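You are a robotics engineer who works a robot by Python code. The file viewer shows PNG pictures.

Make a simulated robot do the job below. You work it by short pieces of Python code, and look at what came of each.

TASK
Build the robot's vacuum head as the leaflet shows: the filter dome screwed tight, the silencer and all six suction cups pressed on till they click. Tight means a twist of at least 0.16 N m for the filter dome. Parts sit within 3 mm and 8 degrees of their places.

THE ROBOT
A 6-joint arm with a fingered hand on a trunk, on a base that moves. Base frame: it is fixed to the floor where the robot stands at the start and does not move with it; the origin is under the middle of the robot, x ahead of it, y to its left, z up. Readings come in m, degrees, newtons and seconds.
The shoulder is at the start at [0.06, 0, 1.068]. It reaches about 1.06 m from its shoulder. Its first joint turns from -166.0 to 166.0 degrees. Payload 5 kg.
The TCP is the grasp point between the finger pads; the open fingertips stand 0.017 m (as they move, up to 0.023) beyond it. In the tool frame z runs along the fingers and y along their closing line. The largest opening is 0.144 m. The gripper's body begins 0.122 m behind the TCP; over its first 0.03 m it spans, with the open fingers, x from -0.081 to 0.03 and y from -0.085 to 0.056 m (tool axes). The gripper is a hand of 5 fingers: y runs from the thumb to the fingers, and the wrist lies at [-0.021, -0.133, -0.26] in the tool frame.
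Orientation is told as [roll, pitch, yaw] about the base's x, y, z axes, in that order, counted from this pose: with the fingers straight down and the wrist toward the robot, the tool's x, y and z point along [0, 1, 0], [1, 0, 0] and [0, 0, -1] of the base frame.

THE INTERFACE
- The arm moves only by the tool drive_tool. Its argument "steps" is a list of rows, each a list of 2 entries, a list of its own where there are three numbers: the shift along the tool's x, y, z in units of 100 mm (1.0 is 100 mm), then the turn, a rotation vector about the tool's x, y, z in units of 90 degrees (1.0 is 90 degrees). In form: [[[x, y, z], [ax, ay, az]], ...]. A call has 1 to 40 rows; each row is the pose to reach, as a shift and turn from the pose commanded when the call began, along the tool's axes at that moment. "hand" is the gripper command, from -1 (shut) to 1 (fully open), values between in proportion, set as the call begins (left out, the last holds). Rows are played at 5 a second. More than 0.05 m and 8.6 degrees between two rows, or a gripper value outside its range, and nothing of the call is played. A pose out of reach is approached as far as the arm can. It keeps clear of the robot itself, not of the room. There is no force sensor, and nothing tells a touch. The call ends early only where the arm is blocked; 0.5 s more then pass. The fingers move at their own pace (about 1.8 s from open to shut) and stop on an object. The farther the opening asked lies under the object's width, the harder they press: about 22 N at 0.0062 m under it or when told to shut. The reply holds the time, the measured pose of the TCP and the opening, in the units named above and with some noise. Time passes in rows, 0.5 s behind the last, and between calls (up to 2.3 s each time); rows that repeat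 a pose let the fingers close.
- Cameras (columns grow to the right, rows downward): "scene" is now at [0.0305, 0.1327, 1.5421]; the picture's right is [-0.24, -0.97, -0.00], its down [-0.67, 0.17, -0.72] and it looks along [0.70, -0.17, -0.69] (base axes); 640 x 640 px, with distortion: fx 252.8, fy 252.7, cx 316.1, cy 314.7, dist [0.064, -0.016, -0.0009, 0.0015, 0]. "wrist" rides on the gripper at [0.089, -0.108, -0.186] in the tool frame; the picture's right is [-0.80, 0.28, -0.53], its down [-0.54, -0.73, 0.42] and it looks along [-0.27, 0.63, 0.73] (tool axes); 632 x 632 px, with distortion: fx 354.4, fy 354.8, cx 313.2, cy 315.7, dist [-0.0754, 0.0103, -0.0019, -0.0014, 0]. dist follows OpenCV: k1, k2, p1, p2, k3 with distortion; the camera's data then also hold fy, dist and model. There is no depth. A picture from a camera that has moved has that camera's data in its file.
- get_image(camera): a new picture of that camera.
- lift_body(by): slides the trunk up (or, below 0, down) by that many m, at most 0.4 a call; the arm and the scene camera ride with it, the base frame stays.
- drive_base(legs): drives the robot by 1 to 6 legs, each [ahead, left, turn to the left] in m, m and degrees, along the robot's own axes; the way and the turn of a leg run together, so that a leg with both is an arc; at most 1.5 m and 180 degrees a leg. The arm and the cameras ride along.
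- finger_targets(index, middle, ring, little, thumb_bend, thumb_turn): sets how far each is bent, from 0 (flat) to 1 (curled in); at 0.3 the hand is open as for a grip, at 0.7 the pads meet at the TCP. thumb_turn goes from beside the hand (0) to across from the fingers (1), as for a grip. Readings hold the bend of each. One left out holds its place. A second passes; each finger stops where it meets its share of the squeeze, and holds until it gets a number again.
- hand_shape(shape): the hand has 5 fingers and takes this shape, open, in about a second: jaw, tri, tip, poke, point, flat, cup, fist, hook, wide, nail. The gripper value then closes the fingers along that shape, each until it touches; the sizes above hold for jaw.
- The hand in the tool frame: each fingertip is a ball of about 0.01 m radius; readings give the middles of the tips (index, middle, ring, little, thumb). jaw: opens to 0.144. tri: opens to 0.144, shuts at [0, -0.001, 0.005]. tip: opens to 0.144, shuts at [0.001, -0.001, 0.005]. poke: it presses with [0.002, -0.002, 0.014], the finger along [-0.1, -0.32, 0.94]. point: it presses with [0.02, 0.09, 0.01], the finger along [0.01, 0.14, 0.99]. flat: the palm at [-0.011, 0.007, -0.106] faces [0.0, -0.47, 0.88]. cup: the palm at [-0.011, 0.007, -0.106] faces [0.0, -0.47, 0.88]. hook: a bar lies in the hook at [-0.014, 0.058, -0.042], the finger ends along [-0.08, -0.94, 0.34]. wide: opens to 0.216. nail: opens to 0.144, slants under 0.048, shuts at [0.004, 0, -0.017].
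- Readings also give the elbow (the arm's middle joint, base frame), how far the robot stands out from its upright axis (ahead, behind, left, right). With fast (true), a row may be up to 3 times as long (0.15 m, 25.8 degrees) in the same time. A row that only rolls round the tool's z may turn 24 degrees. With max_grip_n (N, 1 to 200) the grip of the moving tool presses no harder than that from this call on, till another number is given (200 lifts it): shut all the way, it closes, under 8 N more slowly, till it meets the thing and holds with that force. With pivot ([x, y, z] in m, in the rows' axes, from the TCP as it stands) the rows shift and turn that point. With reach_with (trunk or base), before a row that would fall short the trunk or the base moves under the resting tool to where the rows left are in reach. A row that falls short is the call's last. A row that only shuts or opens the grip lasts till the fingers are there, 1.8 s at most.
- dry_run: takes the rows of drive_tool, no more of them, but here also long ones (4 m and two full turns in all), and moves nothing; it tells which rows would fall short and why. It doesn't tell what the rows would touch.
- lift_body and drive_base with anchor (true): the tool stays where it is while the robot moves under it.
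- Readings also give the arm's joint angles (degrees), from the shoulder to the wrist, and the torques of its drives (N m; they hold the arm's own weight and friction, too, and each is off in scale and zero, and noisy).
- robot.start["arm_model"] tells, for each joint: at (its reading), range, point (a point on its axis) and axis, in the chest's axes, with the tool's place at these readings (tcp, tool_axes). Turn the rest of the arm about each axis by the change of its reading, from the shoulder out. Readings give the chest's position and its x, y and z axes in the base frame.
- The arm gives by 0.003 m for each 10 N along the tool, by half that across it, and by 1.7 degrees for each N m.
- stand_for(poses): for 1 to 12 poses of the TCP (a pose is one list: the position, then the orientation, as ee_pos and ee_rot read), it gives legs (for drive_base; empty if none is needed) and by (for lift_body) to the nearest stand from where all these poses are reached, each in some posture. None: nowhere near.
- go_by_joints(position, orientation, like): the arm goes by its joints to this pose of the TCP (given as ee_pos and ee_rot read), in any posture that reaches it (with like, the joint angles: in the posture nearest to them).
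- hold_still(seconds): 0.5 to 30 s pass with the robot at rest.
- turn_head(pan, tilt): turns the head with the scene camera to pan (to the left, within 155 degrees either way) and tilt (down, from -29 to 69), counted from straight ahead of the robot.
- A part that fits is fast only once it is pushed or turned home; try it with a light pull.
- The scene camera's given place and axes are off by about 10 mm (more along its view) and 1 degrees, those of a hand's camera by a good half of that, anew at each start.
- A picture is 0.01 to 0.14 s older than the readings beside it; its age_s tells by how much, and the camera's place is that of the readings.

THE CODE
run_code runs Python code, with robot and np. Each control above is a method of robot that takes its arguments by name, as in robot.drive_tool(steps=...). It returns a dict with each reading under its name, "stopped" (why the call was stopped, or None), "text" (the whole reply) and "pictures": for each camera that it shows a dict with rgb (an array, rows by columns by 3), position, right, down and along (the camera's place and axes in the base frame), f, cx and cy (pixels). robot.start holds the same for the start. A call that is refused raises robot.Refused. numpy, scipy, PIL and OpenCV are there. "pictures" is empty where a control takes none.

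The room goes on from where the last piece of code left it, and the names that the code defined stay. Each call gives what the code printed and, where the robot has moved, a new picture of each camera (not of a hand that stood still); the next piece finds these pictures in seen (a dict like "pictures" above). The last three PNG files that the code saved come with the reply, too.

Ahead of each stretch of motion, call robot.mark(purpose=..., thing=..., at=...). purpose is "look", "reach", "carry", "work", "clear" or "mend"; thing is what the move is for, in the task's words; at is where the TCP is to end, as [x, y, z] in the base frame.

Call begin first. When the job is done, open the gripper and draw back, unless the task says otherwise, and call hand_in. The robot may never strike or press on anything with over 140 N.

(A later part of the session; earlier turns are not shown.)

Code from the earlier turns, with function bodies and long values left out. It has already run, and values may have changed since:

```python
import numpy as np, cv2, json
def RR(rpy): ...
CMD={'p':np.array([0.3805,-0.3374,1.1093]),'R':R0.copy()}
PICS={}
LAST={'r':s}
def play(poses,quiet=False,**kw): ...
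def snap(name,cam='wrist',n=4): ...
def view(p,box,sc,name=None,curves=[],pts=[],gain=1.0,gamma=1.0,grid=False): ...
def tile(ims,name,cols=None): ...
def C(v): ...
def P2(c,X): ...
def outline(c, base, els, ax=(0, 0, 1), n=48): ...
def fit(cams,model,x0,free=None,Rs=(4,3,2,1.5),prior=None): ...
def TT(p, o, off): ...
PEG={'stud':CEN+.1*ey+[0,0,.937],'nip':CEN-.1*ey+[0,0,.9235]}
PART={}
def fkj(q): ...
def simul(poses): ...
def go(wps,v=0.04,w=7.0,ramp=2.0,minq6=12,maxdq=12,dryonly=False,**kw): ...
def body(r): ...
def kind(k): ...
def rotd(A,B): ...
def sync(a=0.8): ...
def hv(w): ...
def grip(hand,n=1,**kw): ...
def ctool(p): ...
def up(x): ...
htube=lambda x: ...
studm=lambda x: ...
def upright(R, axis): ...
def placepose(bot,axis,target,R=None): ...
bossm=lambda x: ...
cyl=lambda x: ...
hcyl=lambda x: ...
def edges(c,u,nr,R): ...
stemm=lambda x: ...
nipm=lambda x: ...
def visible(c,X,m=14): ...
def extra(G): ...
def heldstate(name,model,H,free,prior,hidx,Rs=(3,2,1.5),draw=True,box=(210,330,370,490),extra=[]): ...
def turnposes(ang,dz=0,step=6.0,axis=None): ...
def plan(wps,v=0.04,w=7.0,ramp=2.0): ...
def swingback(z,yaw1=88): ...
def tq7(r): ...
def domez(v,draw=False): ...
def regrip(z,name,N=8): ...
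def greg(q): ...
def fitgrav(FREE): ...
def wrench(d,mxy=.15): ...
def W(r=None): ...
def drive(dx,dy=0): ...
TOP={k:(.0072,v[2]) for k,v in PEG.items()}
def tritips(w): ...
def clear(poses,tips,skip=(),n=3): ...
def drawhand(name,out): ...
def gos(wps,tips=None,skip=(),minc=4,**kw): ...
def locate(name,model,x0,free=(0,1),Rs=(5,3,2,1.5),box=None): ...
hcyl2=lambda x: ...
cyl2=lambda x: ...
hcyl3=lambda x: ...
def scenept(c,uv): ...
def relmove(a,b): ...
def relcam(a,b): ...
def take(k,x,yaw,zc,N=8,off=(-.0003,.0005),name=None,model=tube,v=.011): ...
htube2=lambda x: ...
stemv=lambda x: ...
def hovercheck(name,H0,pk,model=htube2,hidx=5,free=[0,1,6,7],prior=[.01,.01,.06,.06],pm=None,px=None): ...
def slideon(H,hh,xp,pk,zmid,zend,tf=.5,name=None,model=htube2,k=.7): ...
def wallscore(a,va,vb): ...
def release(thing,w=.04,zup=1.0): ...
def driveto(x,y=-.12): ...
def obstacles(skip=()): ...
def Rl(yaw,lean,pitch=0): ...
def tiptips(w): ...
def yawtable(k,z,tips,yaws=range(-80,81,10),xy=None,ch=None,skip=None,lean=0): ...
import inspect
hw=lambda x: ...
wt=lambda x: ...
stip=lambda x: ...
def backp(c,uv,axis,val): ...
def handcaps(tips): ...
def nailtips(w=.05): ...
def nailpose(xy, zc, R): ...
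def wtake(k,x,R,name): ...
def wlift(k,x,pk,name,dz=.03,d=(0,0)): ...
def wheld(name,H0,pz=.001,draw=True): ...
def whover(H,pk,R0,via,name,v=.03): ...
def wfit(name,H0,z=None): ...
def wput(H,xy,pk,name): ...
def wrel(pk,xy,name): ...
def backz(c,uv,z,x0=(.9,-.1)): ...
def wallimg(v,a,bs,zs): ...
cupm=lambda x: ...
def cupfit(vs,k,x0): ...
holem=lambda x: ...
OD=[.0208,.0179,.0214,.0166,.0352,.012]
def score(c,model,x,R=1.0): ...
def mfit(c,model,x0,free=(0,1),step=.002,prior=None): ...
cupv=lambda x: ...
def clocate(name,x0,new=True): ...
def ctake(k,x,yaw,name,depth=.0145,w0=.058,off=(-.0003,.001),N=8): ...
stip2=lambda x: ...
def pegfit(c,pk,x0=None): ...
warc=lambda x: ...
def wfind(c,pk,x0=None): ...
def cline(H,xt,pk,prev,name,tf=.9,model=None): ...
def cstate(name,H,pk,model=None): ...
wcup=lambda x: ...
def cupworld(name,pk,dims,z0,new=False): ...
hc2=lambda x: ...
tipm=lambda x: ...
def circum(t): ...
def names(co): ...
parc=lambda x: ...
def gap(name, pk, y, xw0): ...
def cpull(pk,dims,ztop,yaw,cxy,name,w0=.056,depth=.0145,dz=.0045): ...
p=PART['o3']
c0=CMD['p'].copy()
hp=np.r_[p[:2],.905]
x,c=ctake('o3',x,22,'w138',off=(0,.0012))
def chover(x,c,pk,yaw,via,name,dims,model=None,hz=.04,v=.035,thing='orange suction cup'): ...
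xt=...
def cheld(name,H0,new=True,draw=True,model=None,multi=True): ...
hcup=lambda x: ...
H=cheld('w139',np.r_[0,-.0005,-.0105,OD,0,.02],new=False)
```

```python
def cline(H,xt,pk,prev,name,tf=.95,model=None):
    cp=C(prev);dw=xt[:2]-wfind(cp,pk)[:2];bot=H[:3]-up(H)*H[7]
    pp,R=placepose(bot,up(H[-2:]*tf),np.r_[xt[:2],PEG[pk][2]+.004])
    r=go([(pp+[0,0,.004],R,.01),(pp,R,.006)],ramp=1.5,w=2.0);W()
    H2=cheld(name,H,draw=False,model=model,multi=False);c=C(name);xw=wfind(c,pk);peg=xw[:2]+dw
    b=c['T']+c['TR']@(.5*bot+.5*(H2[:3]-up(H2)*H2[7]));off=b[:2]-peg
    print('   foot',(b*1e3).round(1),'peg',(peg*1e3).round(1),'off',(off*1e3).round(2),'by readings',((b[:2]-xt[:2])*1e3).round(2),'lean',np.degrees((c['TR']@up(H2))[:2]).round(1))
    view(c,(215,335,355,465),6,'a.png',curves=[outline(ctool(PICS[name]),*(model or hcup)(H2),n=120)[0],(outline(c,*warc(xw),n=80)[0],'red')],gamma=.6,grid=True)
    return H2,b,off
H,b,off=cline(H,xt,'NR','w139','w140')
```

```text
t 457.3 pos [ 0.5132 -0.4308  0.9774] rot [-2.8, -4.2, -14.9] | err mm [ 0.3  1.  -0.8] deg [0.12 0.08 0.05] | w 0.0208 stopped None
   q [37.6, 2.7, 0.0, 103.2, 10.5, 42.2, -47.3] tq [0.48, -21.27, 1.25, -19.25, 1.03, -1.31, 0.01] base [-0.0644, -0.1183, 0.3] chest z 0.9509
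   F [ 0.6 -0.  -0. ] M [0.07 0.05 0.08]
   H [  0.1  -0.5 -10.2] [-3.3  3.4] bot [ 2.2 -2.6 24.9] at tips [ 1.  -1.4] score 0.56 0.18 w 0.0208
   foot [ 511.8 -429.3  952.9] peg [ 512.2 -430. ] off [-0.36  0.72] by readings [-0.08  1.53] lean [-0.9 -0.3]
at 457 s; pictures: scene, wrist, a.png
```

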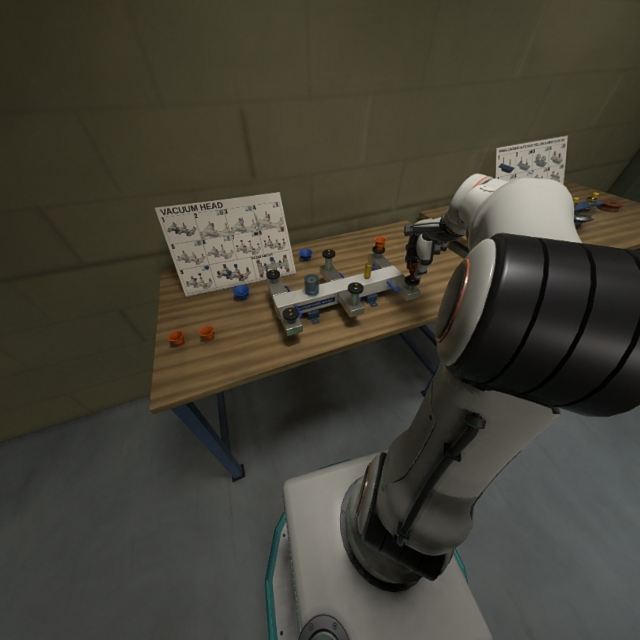

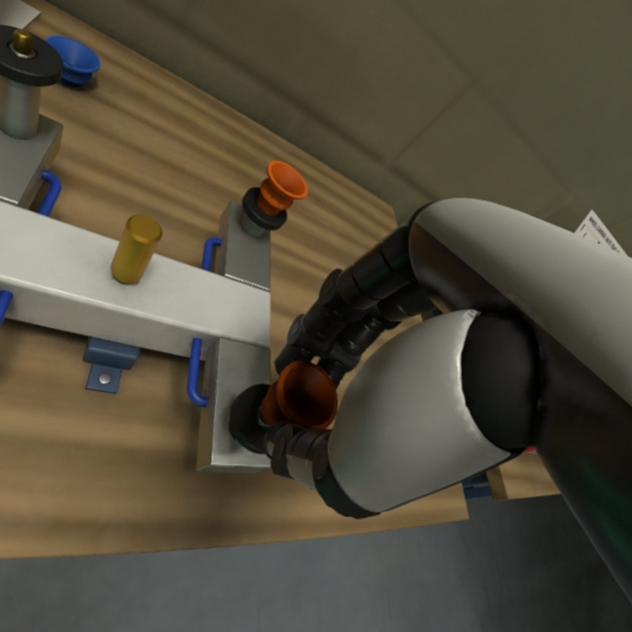

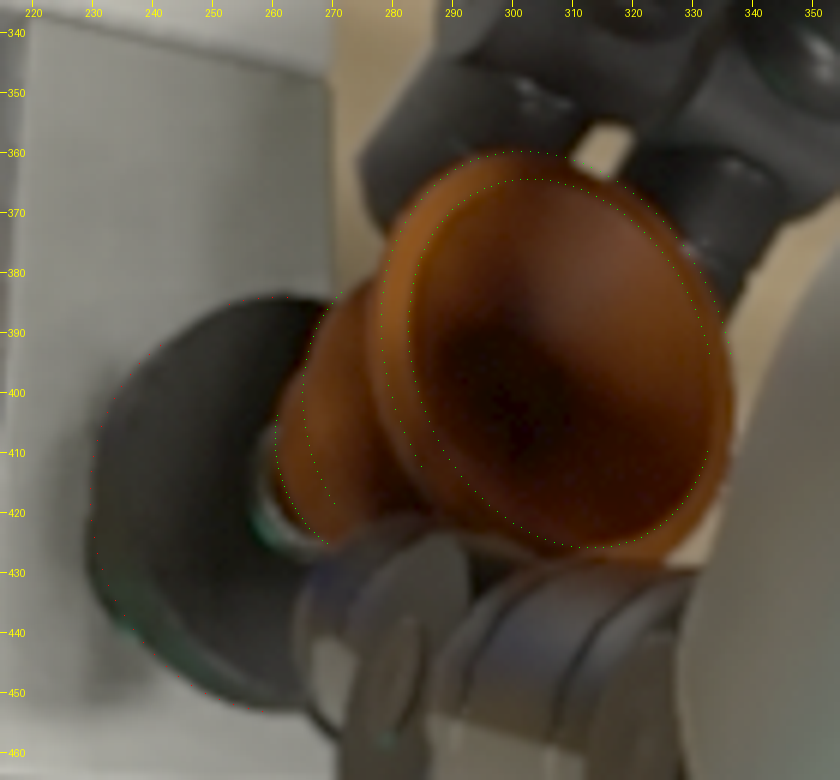

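```python
def cslide(H,b,off,pk,name,model=None):
    c0=CMD['p'].copy();d=-off*.9;zt=PEG[pk][2];dz=zt-.005-b[2]
    r=go([(c0+[*d,-.001],None,.003),(c0+[*d,dz],None,.004)],ramp=1.2,quiet=True);w=W()
    if w[2]<-4.5: print('CHECK');H,b=cstate(name,H,pk,model=model);return False,H,b
    e_=-np.clip(w[:2],-4,4)*.0002*(np.abs(w[:2])>1.8)
    r=go([(CMD['p']+[*e_,-.005],None,.003)],ramp=1.0);w=W();H,b=cstate(name,H,pk,model=model)
    return zt-b[2]>.006,H,b
src=inspect.getsource(cstate).replace("draw=False,model=model","draw=False,model=model,multi=False");exec(src)
ok,H,b=cslide(H,b,off,'NR','w141')
```

```text
F [ 1.5 -1.1 -0.3] M [ 0.01 -0.03  0.14]
t 459.5 pos [ 0.514  -0.4313  0.9675] rot [-2.8, -4.3, -15.0] | err mm [0.8 1.1 2.7] deg [ 0.09 -0.02 -0.05] | w 0.022 stopped None
   q [37.6, 3.1, 0.0, 104.2, 11.7, 40.6, -47.7] tq [1.25, -19.95, 2.0, -18.07, 0.77, -1.74, -0.08] base [-0.0644, -0.1183, 0.3] chest z 0.951
   F [ 1.9 -2.2 -3. ] M [ 0.05 -0.    0.07]
   H [ -0.3  -1.  -10.6] [-5.2  4.7] bot [ 2.9 -3.8 24.4] at tips [ 1.2 -2.3] score 0.63 0.23 w 0.022
   foot [ 512.6 -428.9  942.8] off [0.3 0.8] under tip 6.7 lean [-0.3 -2.4] T-cmd [0.8 1.3 2.7]
at 460 s; pictures: scene, wrist, a.png
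```

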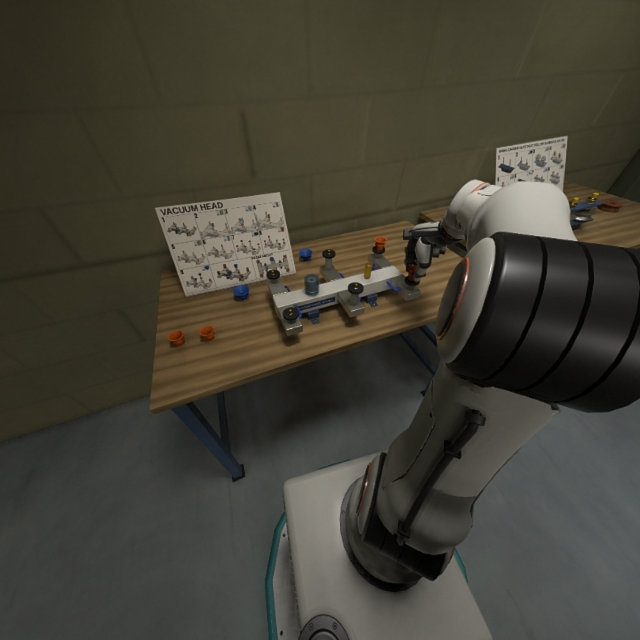

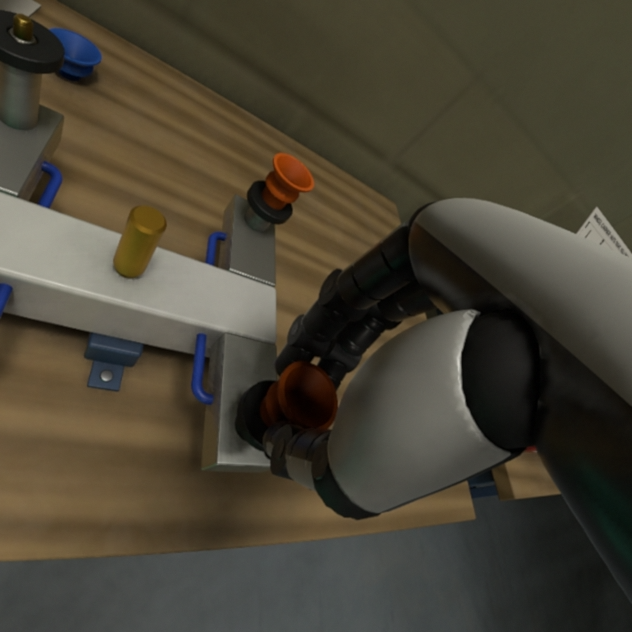

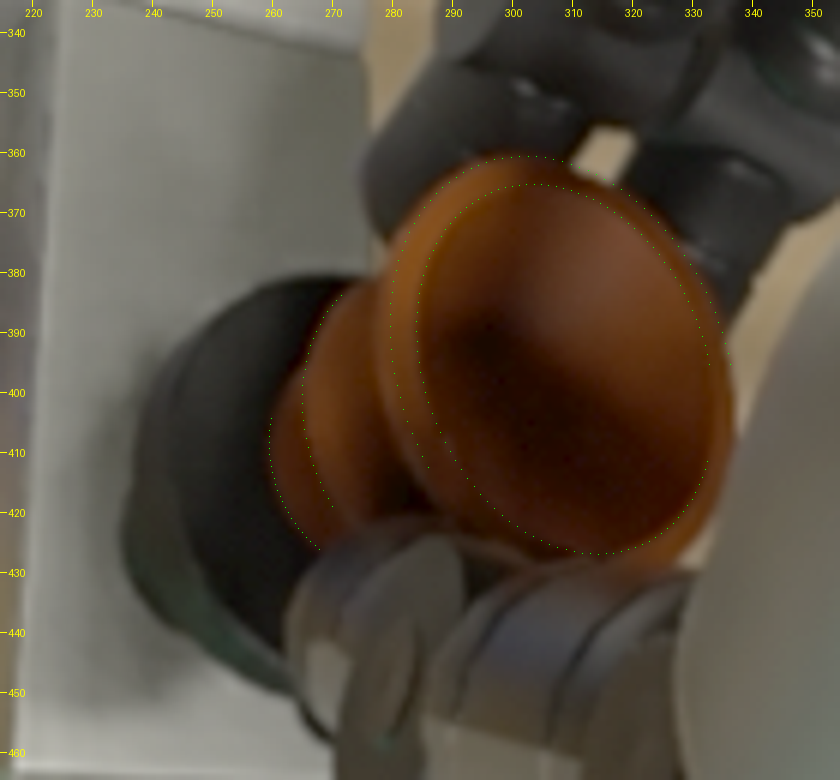

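```python
exec(inspect.getsource(play).replace('>0.02:','>0.028:'))
def cpress(pk,dims,yaw,name,w0=.056,over=0.,dzh=.0235,poff=.004):
    zs=PEG[pk][2]+.0262-(.0352-dims[4]);Rp=RR((0,0,yaw));cxy=PEG[pk][:2]
    robot.mark(purpose='work',thing='suction cup',at=[*cxy,zs+.015])
    r=grip(hv(w0),quiet=True);sync()
    pa=TT([*cxy,zs+dzh],Rp,[0,poff,.005])
    r=go([(CMD['p']+[0,0,.018],None,.012),(pa,Rp,.012)],ramp=1.3,quiet=True);sync()
    y,i0=cupworld(name+'a',pk,dims,zs+.001,new=True);xw0=wfind(C(name+'a'),pk)
    if abs(y[2]-zs-.001)>.004 or np.linalg.norm(y[:2]-cxy)>.003: i0.save('a.png');print('CHECK');return False,y
    r=grip(-1,max_grip_n=30,quiet=True);cxy=.7*y[:2]+.3*cxy
    r=go([(TT([*cxy,zs+.009],Rp,[0,poff,.0057]),Rp,.006),(TT([*cxy,zs-.011-over],Rp,[0,poff,.0057]),Rp,.004)],ramp=1.2);w=W()
    y1,s_,im=gap(name,pk,y,xw0);print('   pressed: top',round(y1[2]*1e3,1),round(s_,2),[r['fingertips'][j] for j in (0,1,4)]);tile([i0,im],'b.png')
    return w[2]<-31,np.r_[cxy,zs]
ok,cz=cpress('NR',OD,-15,'w142')
```

```text
tips [[0.0127, 0.0383, 0.0059], [-0.0113, 0.0384, 0.0063], [0.0003, -0.039, 0.0056]]
   cup top [ 511.7 -430.8  975.6] off [-0.5 -1.1] score 0.68 washer off [-1.1 -1.5]
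   tips [[0.012, 0.0053, 0.0058], [-0.0119, 0.0054, 0.005], [0.0001, -0.0093, 0.0048]]
t 467.0 pos [ 0.5118 -0.43    0.9901] rot [0.7, -1.0, -15.3] | err mm [ 3.8 -0.5 19.7] deg [ 0.41 -1.15 -0.29] | w 0.0001 stopped None
   q [38.6, 5.1, 0.0, 97.7, 7.8, 50.9, -47.4] tq [-0.36, -1.65, 1.13, 0.29, -1.5, 0.97, -0.66] base [-0.0644, -0.1184, 0.3] chest z 0.9517
   F [  1.1   0.4 -36.2] M [-0.08  0.02  0.25]
   pressed: top 974.0 0.56 [[0.0128, 0.002, 0.004], [-0.0125, 0.0031, 0.004], [-0.0017, -0.0083, 0.0025]]
at 467 s; pictures: scene, wrist, b.png
```

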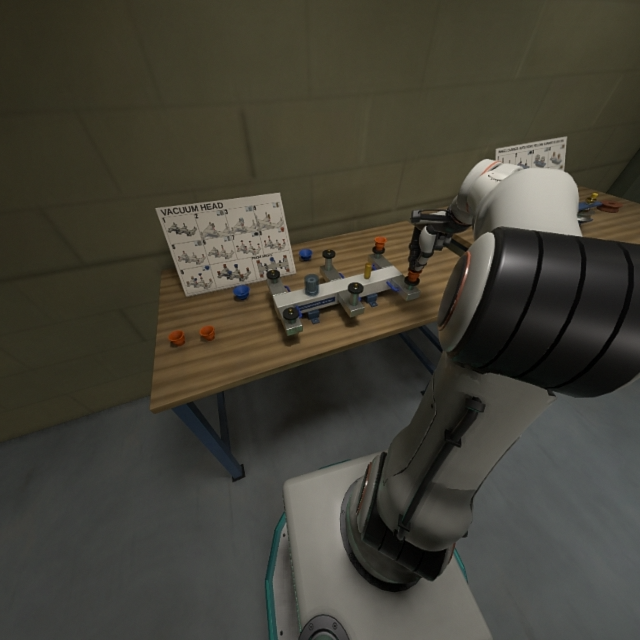

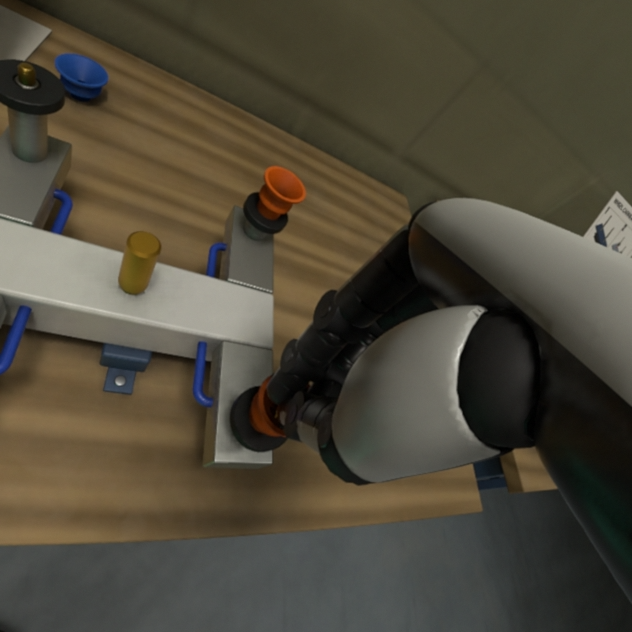

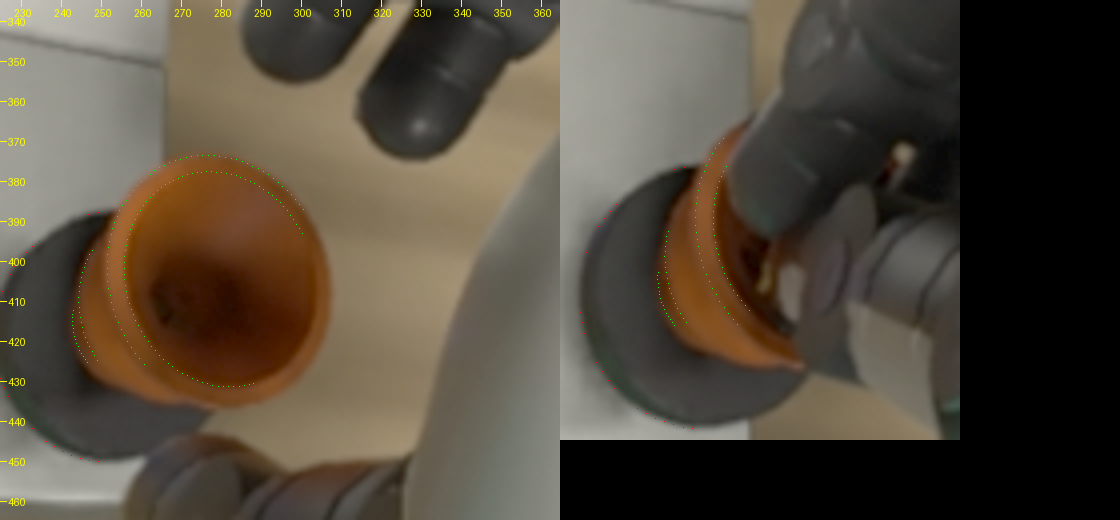

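```python
w,yb,yc=cpull('NR',OD,cz[2]-.0005,-15,cz[:2],'w143',dz=.004)
```

```text
tips [[0.0122, 0.0379, 0.0052], [-0.0118, 0.0383, 0.0049], [-0.0001, -0.0402, 0.0038]]
   F [-0.4 -0.5  0.4] M [ 0.06 -0.06  0.11]
   cup top [ 511.3 -430.1  977.3] off [-0.9 -0.4] score 0.58 washer off [-0.2 -2. ]
   tips [[0.0113, 0.0209, 0.0062], [-0.0135, 0.0195, 0.0043], [-0.0005, -0.0257, 0.0044]]
   F [-1.   0.4 -0.1] M [ 0.01 -0.05  0.06]
   cup top [ 511.7 -430.   976.8] off [-0.5 -0.3] score 0.55 washer off [-0.1 -1.9]
   F [-0.6 -0.8  5.2] M [ 0.03 -0.05  0.04]
   cup top [ 510.7 -428.4  977.3] off [-1.5  1.3] score 0.53 washer off [-1.  -0.6]
   hand moved (array([-0.49, -0.37,  1.11]), array([ 0.01, -0.13, -0.03]), 97, 0.11) width 0.0244
at 474 s; pictures: scene, wrist, a.png
```

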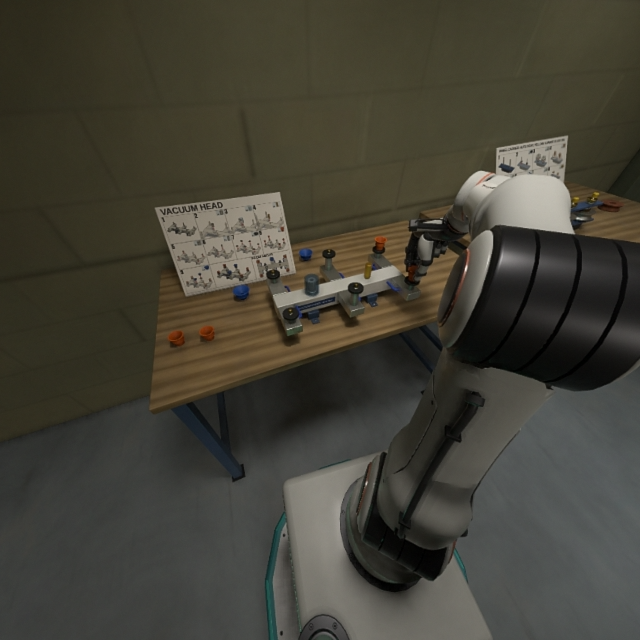

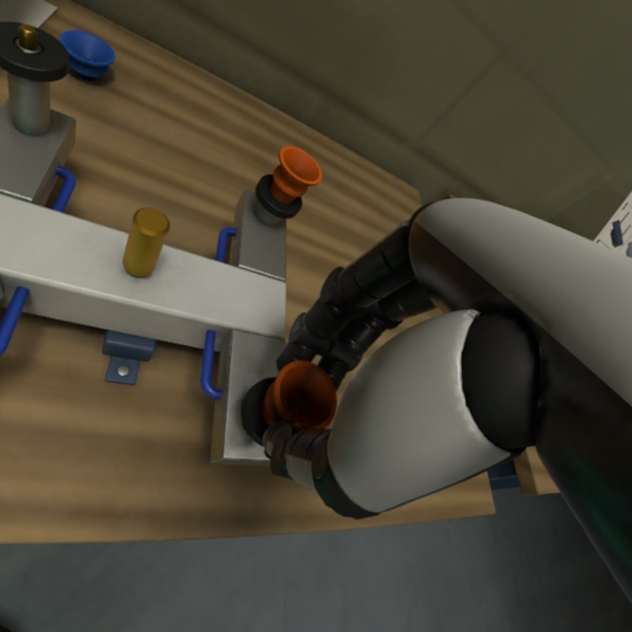

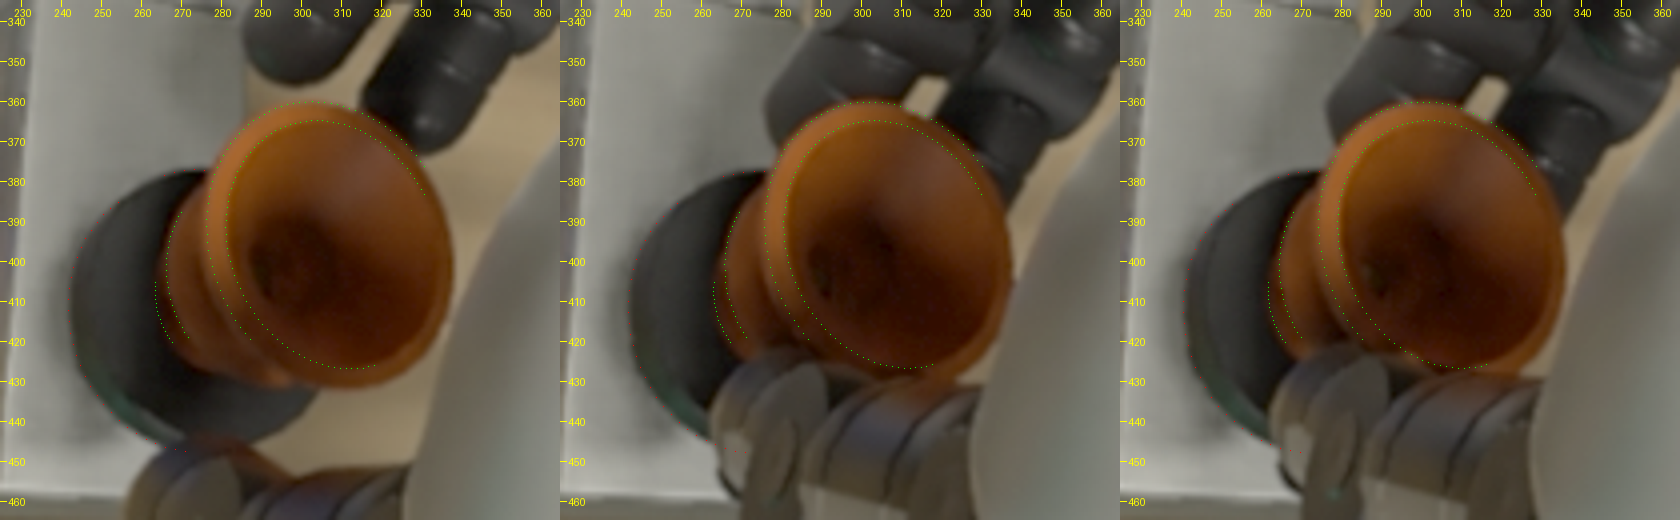

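```python
def cnext(pk,k,yaw,via,name,dims,w0=.058,wrel_=.058,thing='orange suction cup',prev='orange suction cup',rtop=.0229):
    TOP[pk]=(rtop,PEG[pk][2]+.0275)
    robot.mark(purpose='clear',thing=prev,at=[*CMD['p'][:2],CMD['p'][2]+.05])
    r=grip(hv(wrel_),quiet=True,max_grip_n=30);sync()
    p=PART[k];robot.mark(purpose='reach',thing=thing,at=[*p[:2],.845]);c0=CMD['p'].copy();hp=np.r_[p[:2],.905]
    r=gos([(c0+[0,0,.05],None,.018)]+via+[(hp+[0,0,.07],(0,0,yaw),.04),(hp,(0,0,yaw),.02)],skip=[k],tips=tritips(max(w0,wrel_)),minc=2);sync()
    return clocate(name,np.r_[p,dims])
x,c=cnext('NR','o2',10,[([.505,-.33,1.045],(0,0,-10),.035),([.52,.04,1.045],(0,0,8),.048)],'w144',OD)
```

```text
tips [[0.0126, 0.0388, 0.0057], [-0.013, 0.0385, 0.0055], [0.0003, -0.0407, 0.0052]]
   clear [('NR', 7, 0), ('NM', 49, 8), ('arm', 53, 2)]
t 480.9 pos [0.5426 0.2202 0.9035] rot [-0.3, 0.2, 9.7] | err mm [ 0.9  0.4 -1.5] deg [-0.33  0.15 -0.3 ] | w 0.0565 stopped None
   q [-35.3, 13.1, 0.0, 99.8, -37.4, 41.9, 32.1] tq [0.71, -26.05, 1.23, -17.65, -0.85, -1.59, 0.07] base [-0.0644, -0.1183, 0.3] chest z 0.9512
   found [542.  219.  855.5] moved [ 0.2 -0.8  0. ] score 0.59 0.14 tool [-1.2 -0.3 47.5]
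at 481 s; pictures: scene, wrist, a.png
```

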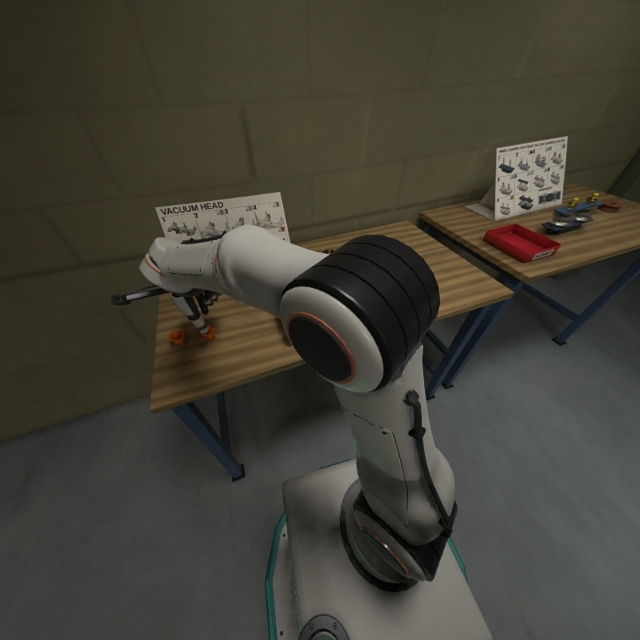

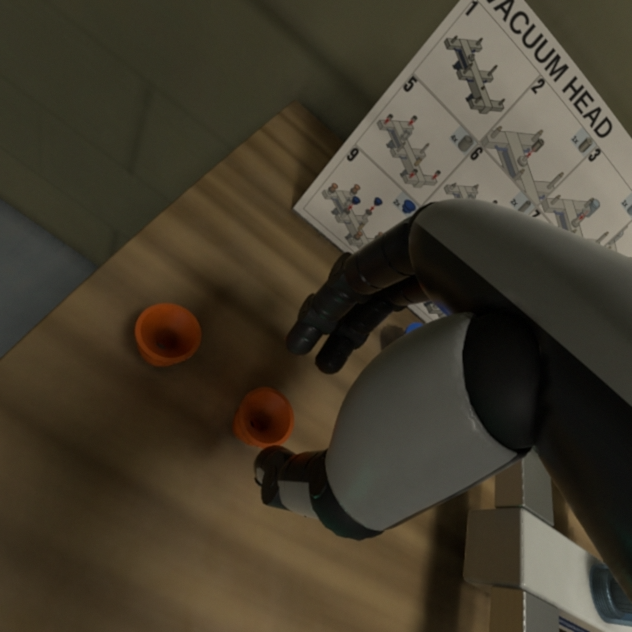

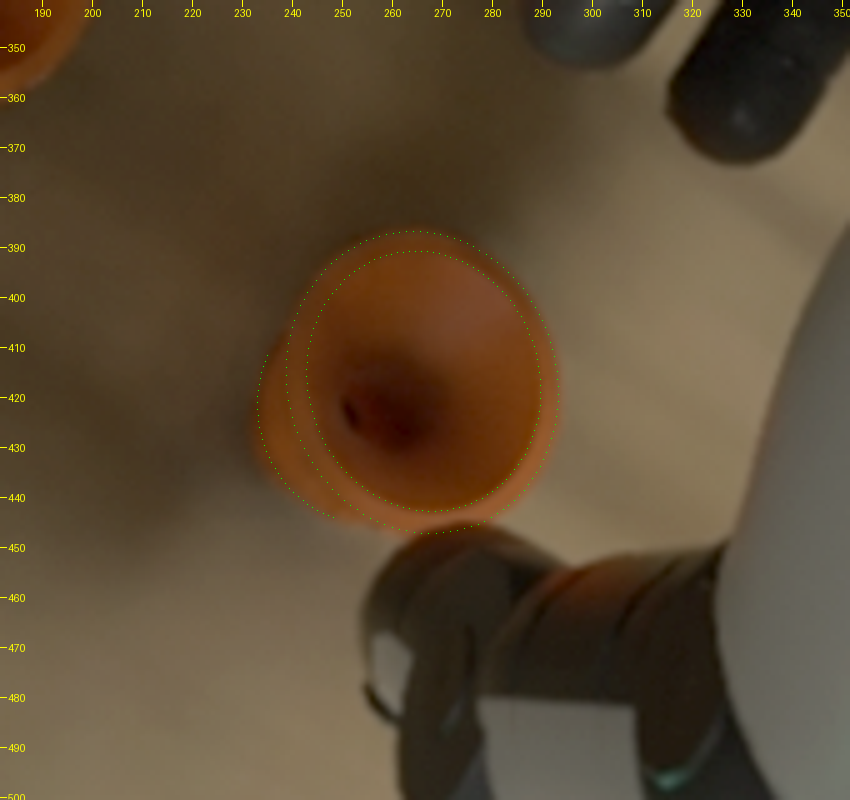

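```python
def chover(x,c,pk,yaw,via,name,dims,model=None,hz=.04,v=.035,thing='orange suction cup',tilt=(-.045,.07)):
    H0=np.r_[c['TR'].T@(x[:3]-c['T']),dims,tilt];H0[2]-=.001
    robot.mark(purpose='carry',thing=thing,at=[*PEG[pk][:2],PEG[pk][2]+.015])
    pp,R=placepose(H0[:3]-up(H0)*H0[7],up(H0),PEG[pk]+[0,0,hz],RR((0,0,yaw)));c0=CMD['p'].copy()
    r=gos([(c0+[0,0,.02],None,.012)]+via(c0,pp,R)+[(pp+[0,0,.008],R,v),(pp,R,.01)],skip=[pk]);sync();print('  ',[r['fingertips'][i] for i in (0,1,4)],circum(r['fingertips']))
    H=cheld(name,np.r_[H0[:9],np.array(tilt)*.5],draw=False,model=model);c=C(name);xt=pegfit(c,pk)
    view(c,(205,335,355,465),6,'a.png',curves=[outline(ctool(PICS[name]),*(model or hcup)(H),n=120)[0],(outline(c,*stip2(xt),n=80)[0],'red')],gamma=.6,grid=True)
    return H0,H,xt
x,c=ctake('o2',x,10,'w145',off=(0,.0005))
H0,H,xt=chover(x,c,'NL',10,lambda c0,pp,R:[(c0+[-.005,-.02,.11],None,.03),([.49,.07,1.02],R,.04)],'w146',OD)
```

```text
clear [('o1', 44, 0), ('b1', 115, 3), ('arm', 144, 13)]
t 483.7 pos [0.5429 0.2177 0.844 ] rot [0.1, 0.0, 10.2] | err mm [ 1.4 -1.2 -2. ] deg [0.1  0.02 0.2 ] | w 0.0565 stopped None
   q [-34.8, 16.0, 0.0, 104.6, -39.9, 33.2, 39.9] tq [0.9, -26.38, 1.51, -17.35, -0.63, -1.43, 0.01] base [-0.0644, -0.1183, 0.3] chest z 0.9512
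   F [ 0.1 -0.1  0.1] M [0.04 0.01 0.03]
   found [542.3 218.5 855.5] moved [ 0.3 -0.5  0. ] score 0.61 0.19 tool [  1.2  -0.1 -11.8]
t 485.2 pos [0.543  0.2174 0.844 ] rot [0.1, 0.1, 10.2] | err mm [ 0.6 -0.2 -0.2] deg [-0.03  0.09  0.03] | w 0.0259 stopped None
   q [-34.7, 16.0, 0.0, 104.6, -39.8, 33.2, 39.9] tq [0.92, -25.81, 0.96, -17.39, -0.64, -1.23, 0.1] base [-0.0644, -0.1183, 0.3] chest z 0.9511
   tips [[0.013, 0.0218, 0.0046], [-0.0127, 0.0192, 0.0058], [0.0001, -0.0281, 0.0049]]
   F [ 0.3 -0.1 -0.3] M [-0.04  0.01 -0.14]
   found [541.  217.7 855.5] moved [-1.3 -0.7  0. ] score 0.47 0.24 tool [  1.1  -1.6 -11.8]
   clear [('o1', 43, 0), ('arm', 88, 8), ('stud', 94, 2)]
t 489.3 pos [ 0.4676 -0.0333  1.0132] rot [-2.6, -4.0, 10.1] | err mm [-1.4  0.3  1.1] deg [-0.02 -0.    0.01] | w 0.0227 stopped None
   q [-8.6, -20.0, 0.0, 119.8, -13.7, 45.5, -12.9] tq [0.32, -12.24, 1.19, -19.17, 0.04, -1.94, 0.04] base [-0.0644, -0.1183, 0.3] chest z 0.9518
   [[0.0132, 0.021, 0.0057], [-0.0135, 0.0196, 0.0041], [0.0002, -0.0247, 0.0039]] (array([ 0.0009, -0.0002]), np.float64(0.024503433146438207), np.float64(0.004566666666666667))
   H [  1.1  -0.2 -12.8] [0.5 1.8] bot [ 0.8 -1.3 22.4] at tips [ 0.9 -0.8] score 0.65 0.16 w 0.0227
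   tip [1.08 0.25] 0.48 washer [ 0.02 -0.98] 0.1
at 489 s; pictures: scene, wrist, a.png
```

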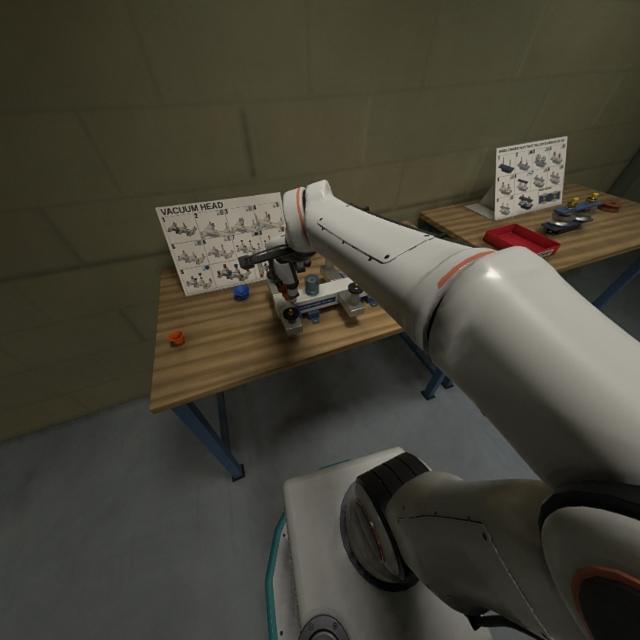

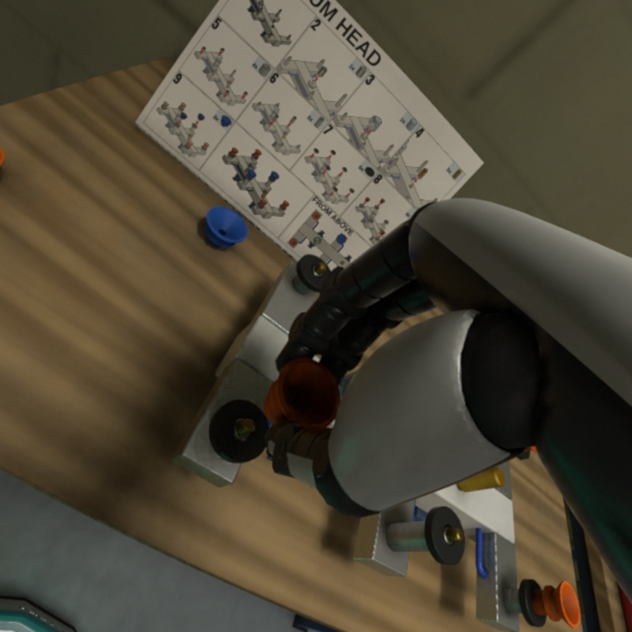

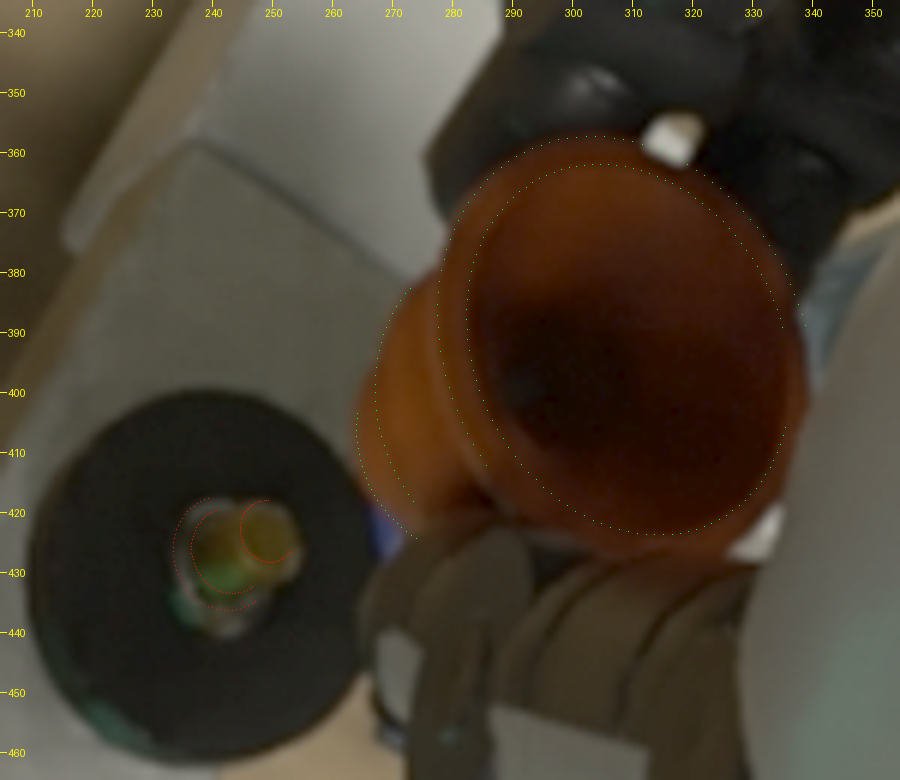

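```python
stip3=lambda x:(x[:3],[('c',-.0022,.0047,95,265),('s',-.002,-.0114,.0047),('c',-.0114,.0047,-85,85),('c',-.0125,.007,-90,90)])
ims=[]
for v,pk in (('w146','NL'),('w139','NR'),('w120','FR')):
    c=C(v);y,s_,e=mfit(c,stip3,PEG[pk],step=.001,prior=[.003,.003]);print(v,((y-PEG[pk])*1e3).round(2),round(s_,2),((wfind(c,pk)[:2]-PEG[pk][:2])*1e3).round(2))
    m=P2(c,y-[0,0,.006])[0];ims.append(view(c,(m[0]-20,m[1]-20,m[0]+20,m[1]+20),14,curves=[(outline(c,*stip3(y),n=100)[0],'red')],gamma=.5,grid=True))
    if v=='w146': xt=y
tile(ims,'a.png')
```

```text
w146 [0.92 0.11 0.  ] 0.45 [ 0.02 -0.96]
w139 [-0.03 -1.13  0.  ] 0.54 [-0.42 -1.54]
w120 [ 0.89 -1.33  0.  ] 0.58 [ 1.29 -0.76]
at 489 s; pictures: a.png
```

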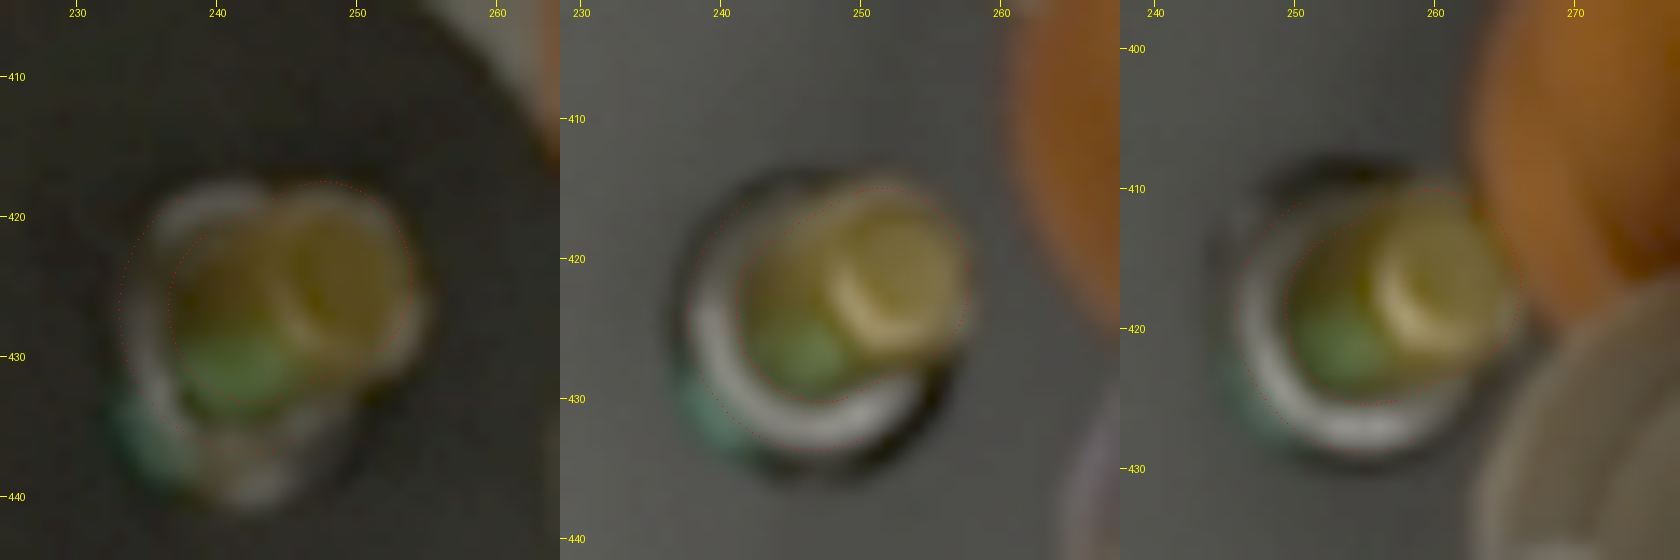

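```python
c=C('w146');xt=backz(c,P2(c,xt)[0]+[.3,.8],xt[2],xt[:2]);print(((xt-PEG['NL'])*1e3).round(2))
H,b,off=cline(H,xt,'NL','w146','w147')
if np.linalg.norm(off)<.003: ok,H,b=cslide(H,b,off,'NL','w148')
```

```text
[ 0.59 -0.39  0.  ]
t 490.8 pos [ 0.4694 -0.0349  0.9742] rot [0.3, -1.7, 10.2] | err mm [ 1.7 -1.2 -1.7] deg [-0.19 -0.    0.28] | w 0.0227 stopped None
   q [-6.1, -17.3, 0.0, 122.4, -6.6, 42.2, -17.3] tq [0.56, -13.33, 1.59, -18.63, 0.37, -1.84, 0.05] base [-0.0644, -0.1183, 0.3] chest z 0.9517
   F [-0.1  0.2  0.1] M [-0.01 -0.05 -0.03]
   H [  1.4  -0.4 -12.9] [-0.7  1.8] bot [ 1.8 -1.5 22.3] at tips [ 1.6 -0.9] score 0.62 0.12 w 0.0227
   foot [467.6 -33.4 952.2] peg [466.4 -32.6] off [ 1.19 -0.82] by readings [ 0.74 -0.58] lean [ 0.1 -0.9]
   F [0.6 0.5 0.5] M [ 0.02 -0.04  0.09]
t 492.7 pos [ 0.4674 -0.0339  0.9635] rot [0.3, -1.7, 10.2] | err mm [ 0.8 -1.   0.4] deg [-0.19 -0.    0.28] | w 0.0227 stopped None
   q [-6.5, -17.2, 0.0, 123.9, -6.3, 40.2, -16.3] tq [-0.31, -11.93, 1.47, -17.57, 0.35, -1.78, 0.07] base [-0.0644, -0.1183, 0.3] chest z 0.9518
   F [ 1.1  1.5 -2.6] M [-0.1  -0.06 -0.05]
   H [  1.4  -0.6 -13.4] [-0.3  2.3] bot [ 1.6 -2.  21.8] at tips [ 1.6 -1.4] score 0.63 0.17 w 0.0227
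   foot [465.6 -31.5 942.2] off [-0.7  1. ] under tip 7.3 lean [ 0.7 -0.4] T-cmd [0.6 0.  0.9]
at 493 s; pictures: scene, wrist, a.png
```

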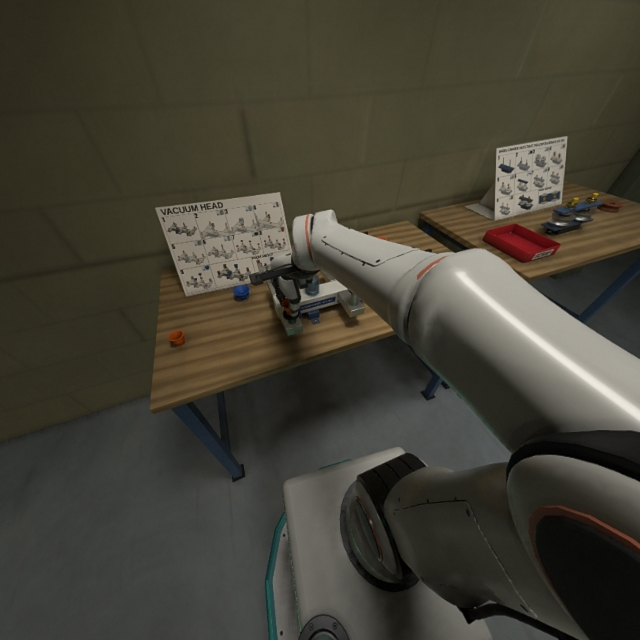

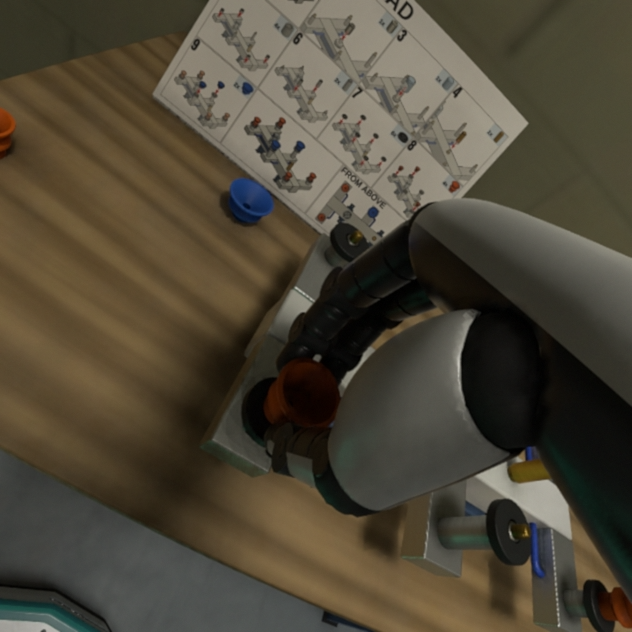

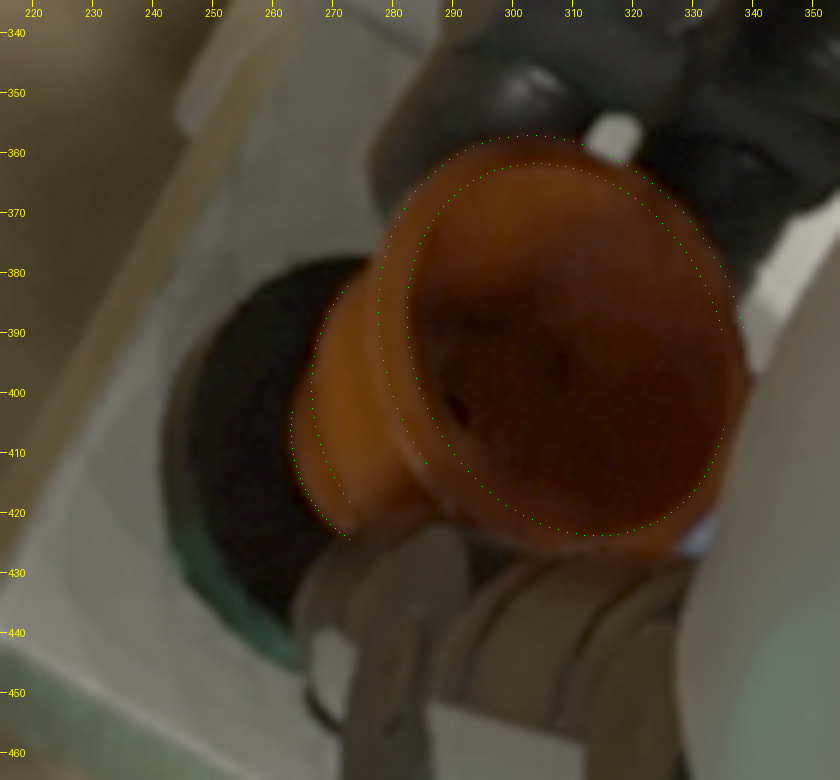

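```python
ok,cz=cpress('NL',OD,10,'w149')
if ok: w,yb,yc=cpull('NL',OD,cz[2]-.0005,10,cz[:2],'w150',dz=.0042)
```

```text
tips [[0.0129, 0.0379, 0.0062], [-0.0134, 0.0378, 0.0056], [-0.0002, -0.0402, 0.0037]]
   cup top [467.7 -31.8 975.4] off [1.4 0.7] score 0.59 washer off [ 0.8 -0. ]
   tips [[0.0119, 0.0049, 0.0046], [-0.0129, 0.0045, 0.0049], [-0.0004, -0.0087, 0.0035]]
t 500.0 pos [ 0.4649 -0.0347  0.9893] rot [0.6, -0.9, 10.0] | err mm [ 1.6 -2.  19. ] deg [ 0.75 -0.78  0.  ] | w 0.0 stopped None
   q [-6.3, -17.3, 0.0, 120.2, -7.7, 45.8, -17.7] tq [0.05, 3.57, 1.06, 1.84, -0.7, 1.81, -0.69] base [-0.0644, -0.1184, 0.3] chest z 0.9518
   F [ -0.1   0.8 -37. ] M [ 0.02 -0.13  0.31]
   pressed: top 973.9 0.66 [[0.0121, 0.0011, 0.0035], [-0.0133, 0.0016, 0.0024], [0.0, -0.0082, 0.0033]]
   tips [[0.0128, 0.0379, 0.0063], [-0.0113, 0.0377, 0.0052], [-0.0003, -0.039, 0.0041]]
   F [-0.9  0.1  0.8] M [ 0.03 -0.06  0.04]
   cup top [465.6 -32.5 976.3] off [-0.7 -0.1] score 0.51 washer off [-0.1 -1.1]
   tips [[0.0135, 0.0183, 0.0058], [-0.0112, 0.0198, 0.0051], [0.0005, -0.0273, 0.004]]
   F [-3.4 -0.6 -0.3] M [-0.01 -0.09  0.03]
   cup top [465.6 -32.7 976.8] off [-0.7 -0.3] score 0.53 washer off [ 0.2 -1.5]
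   F [-2.5 -1.8  5.8] M [-0.07 -0.02 -0.09]
   cup top [465.3 -32.3 977.2] off [-1.   0.1] score 0.56 washer off [-0.  -1.3]
   hand moved (array([-0.24, -0.06,  1.45]), array([-0.01,  0.09, -0.02]), 295, 0.07) width 0.0224
at 507 s; pictures: scene, wrist, b.png, a.png
```

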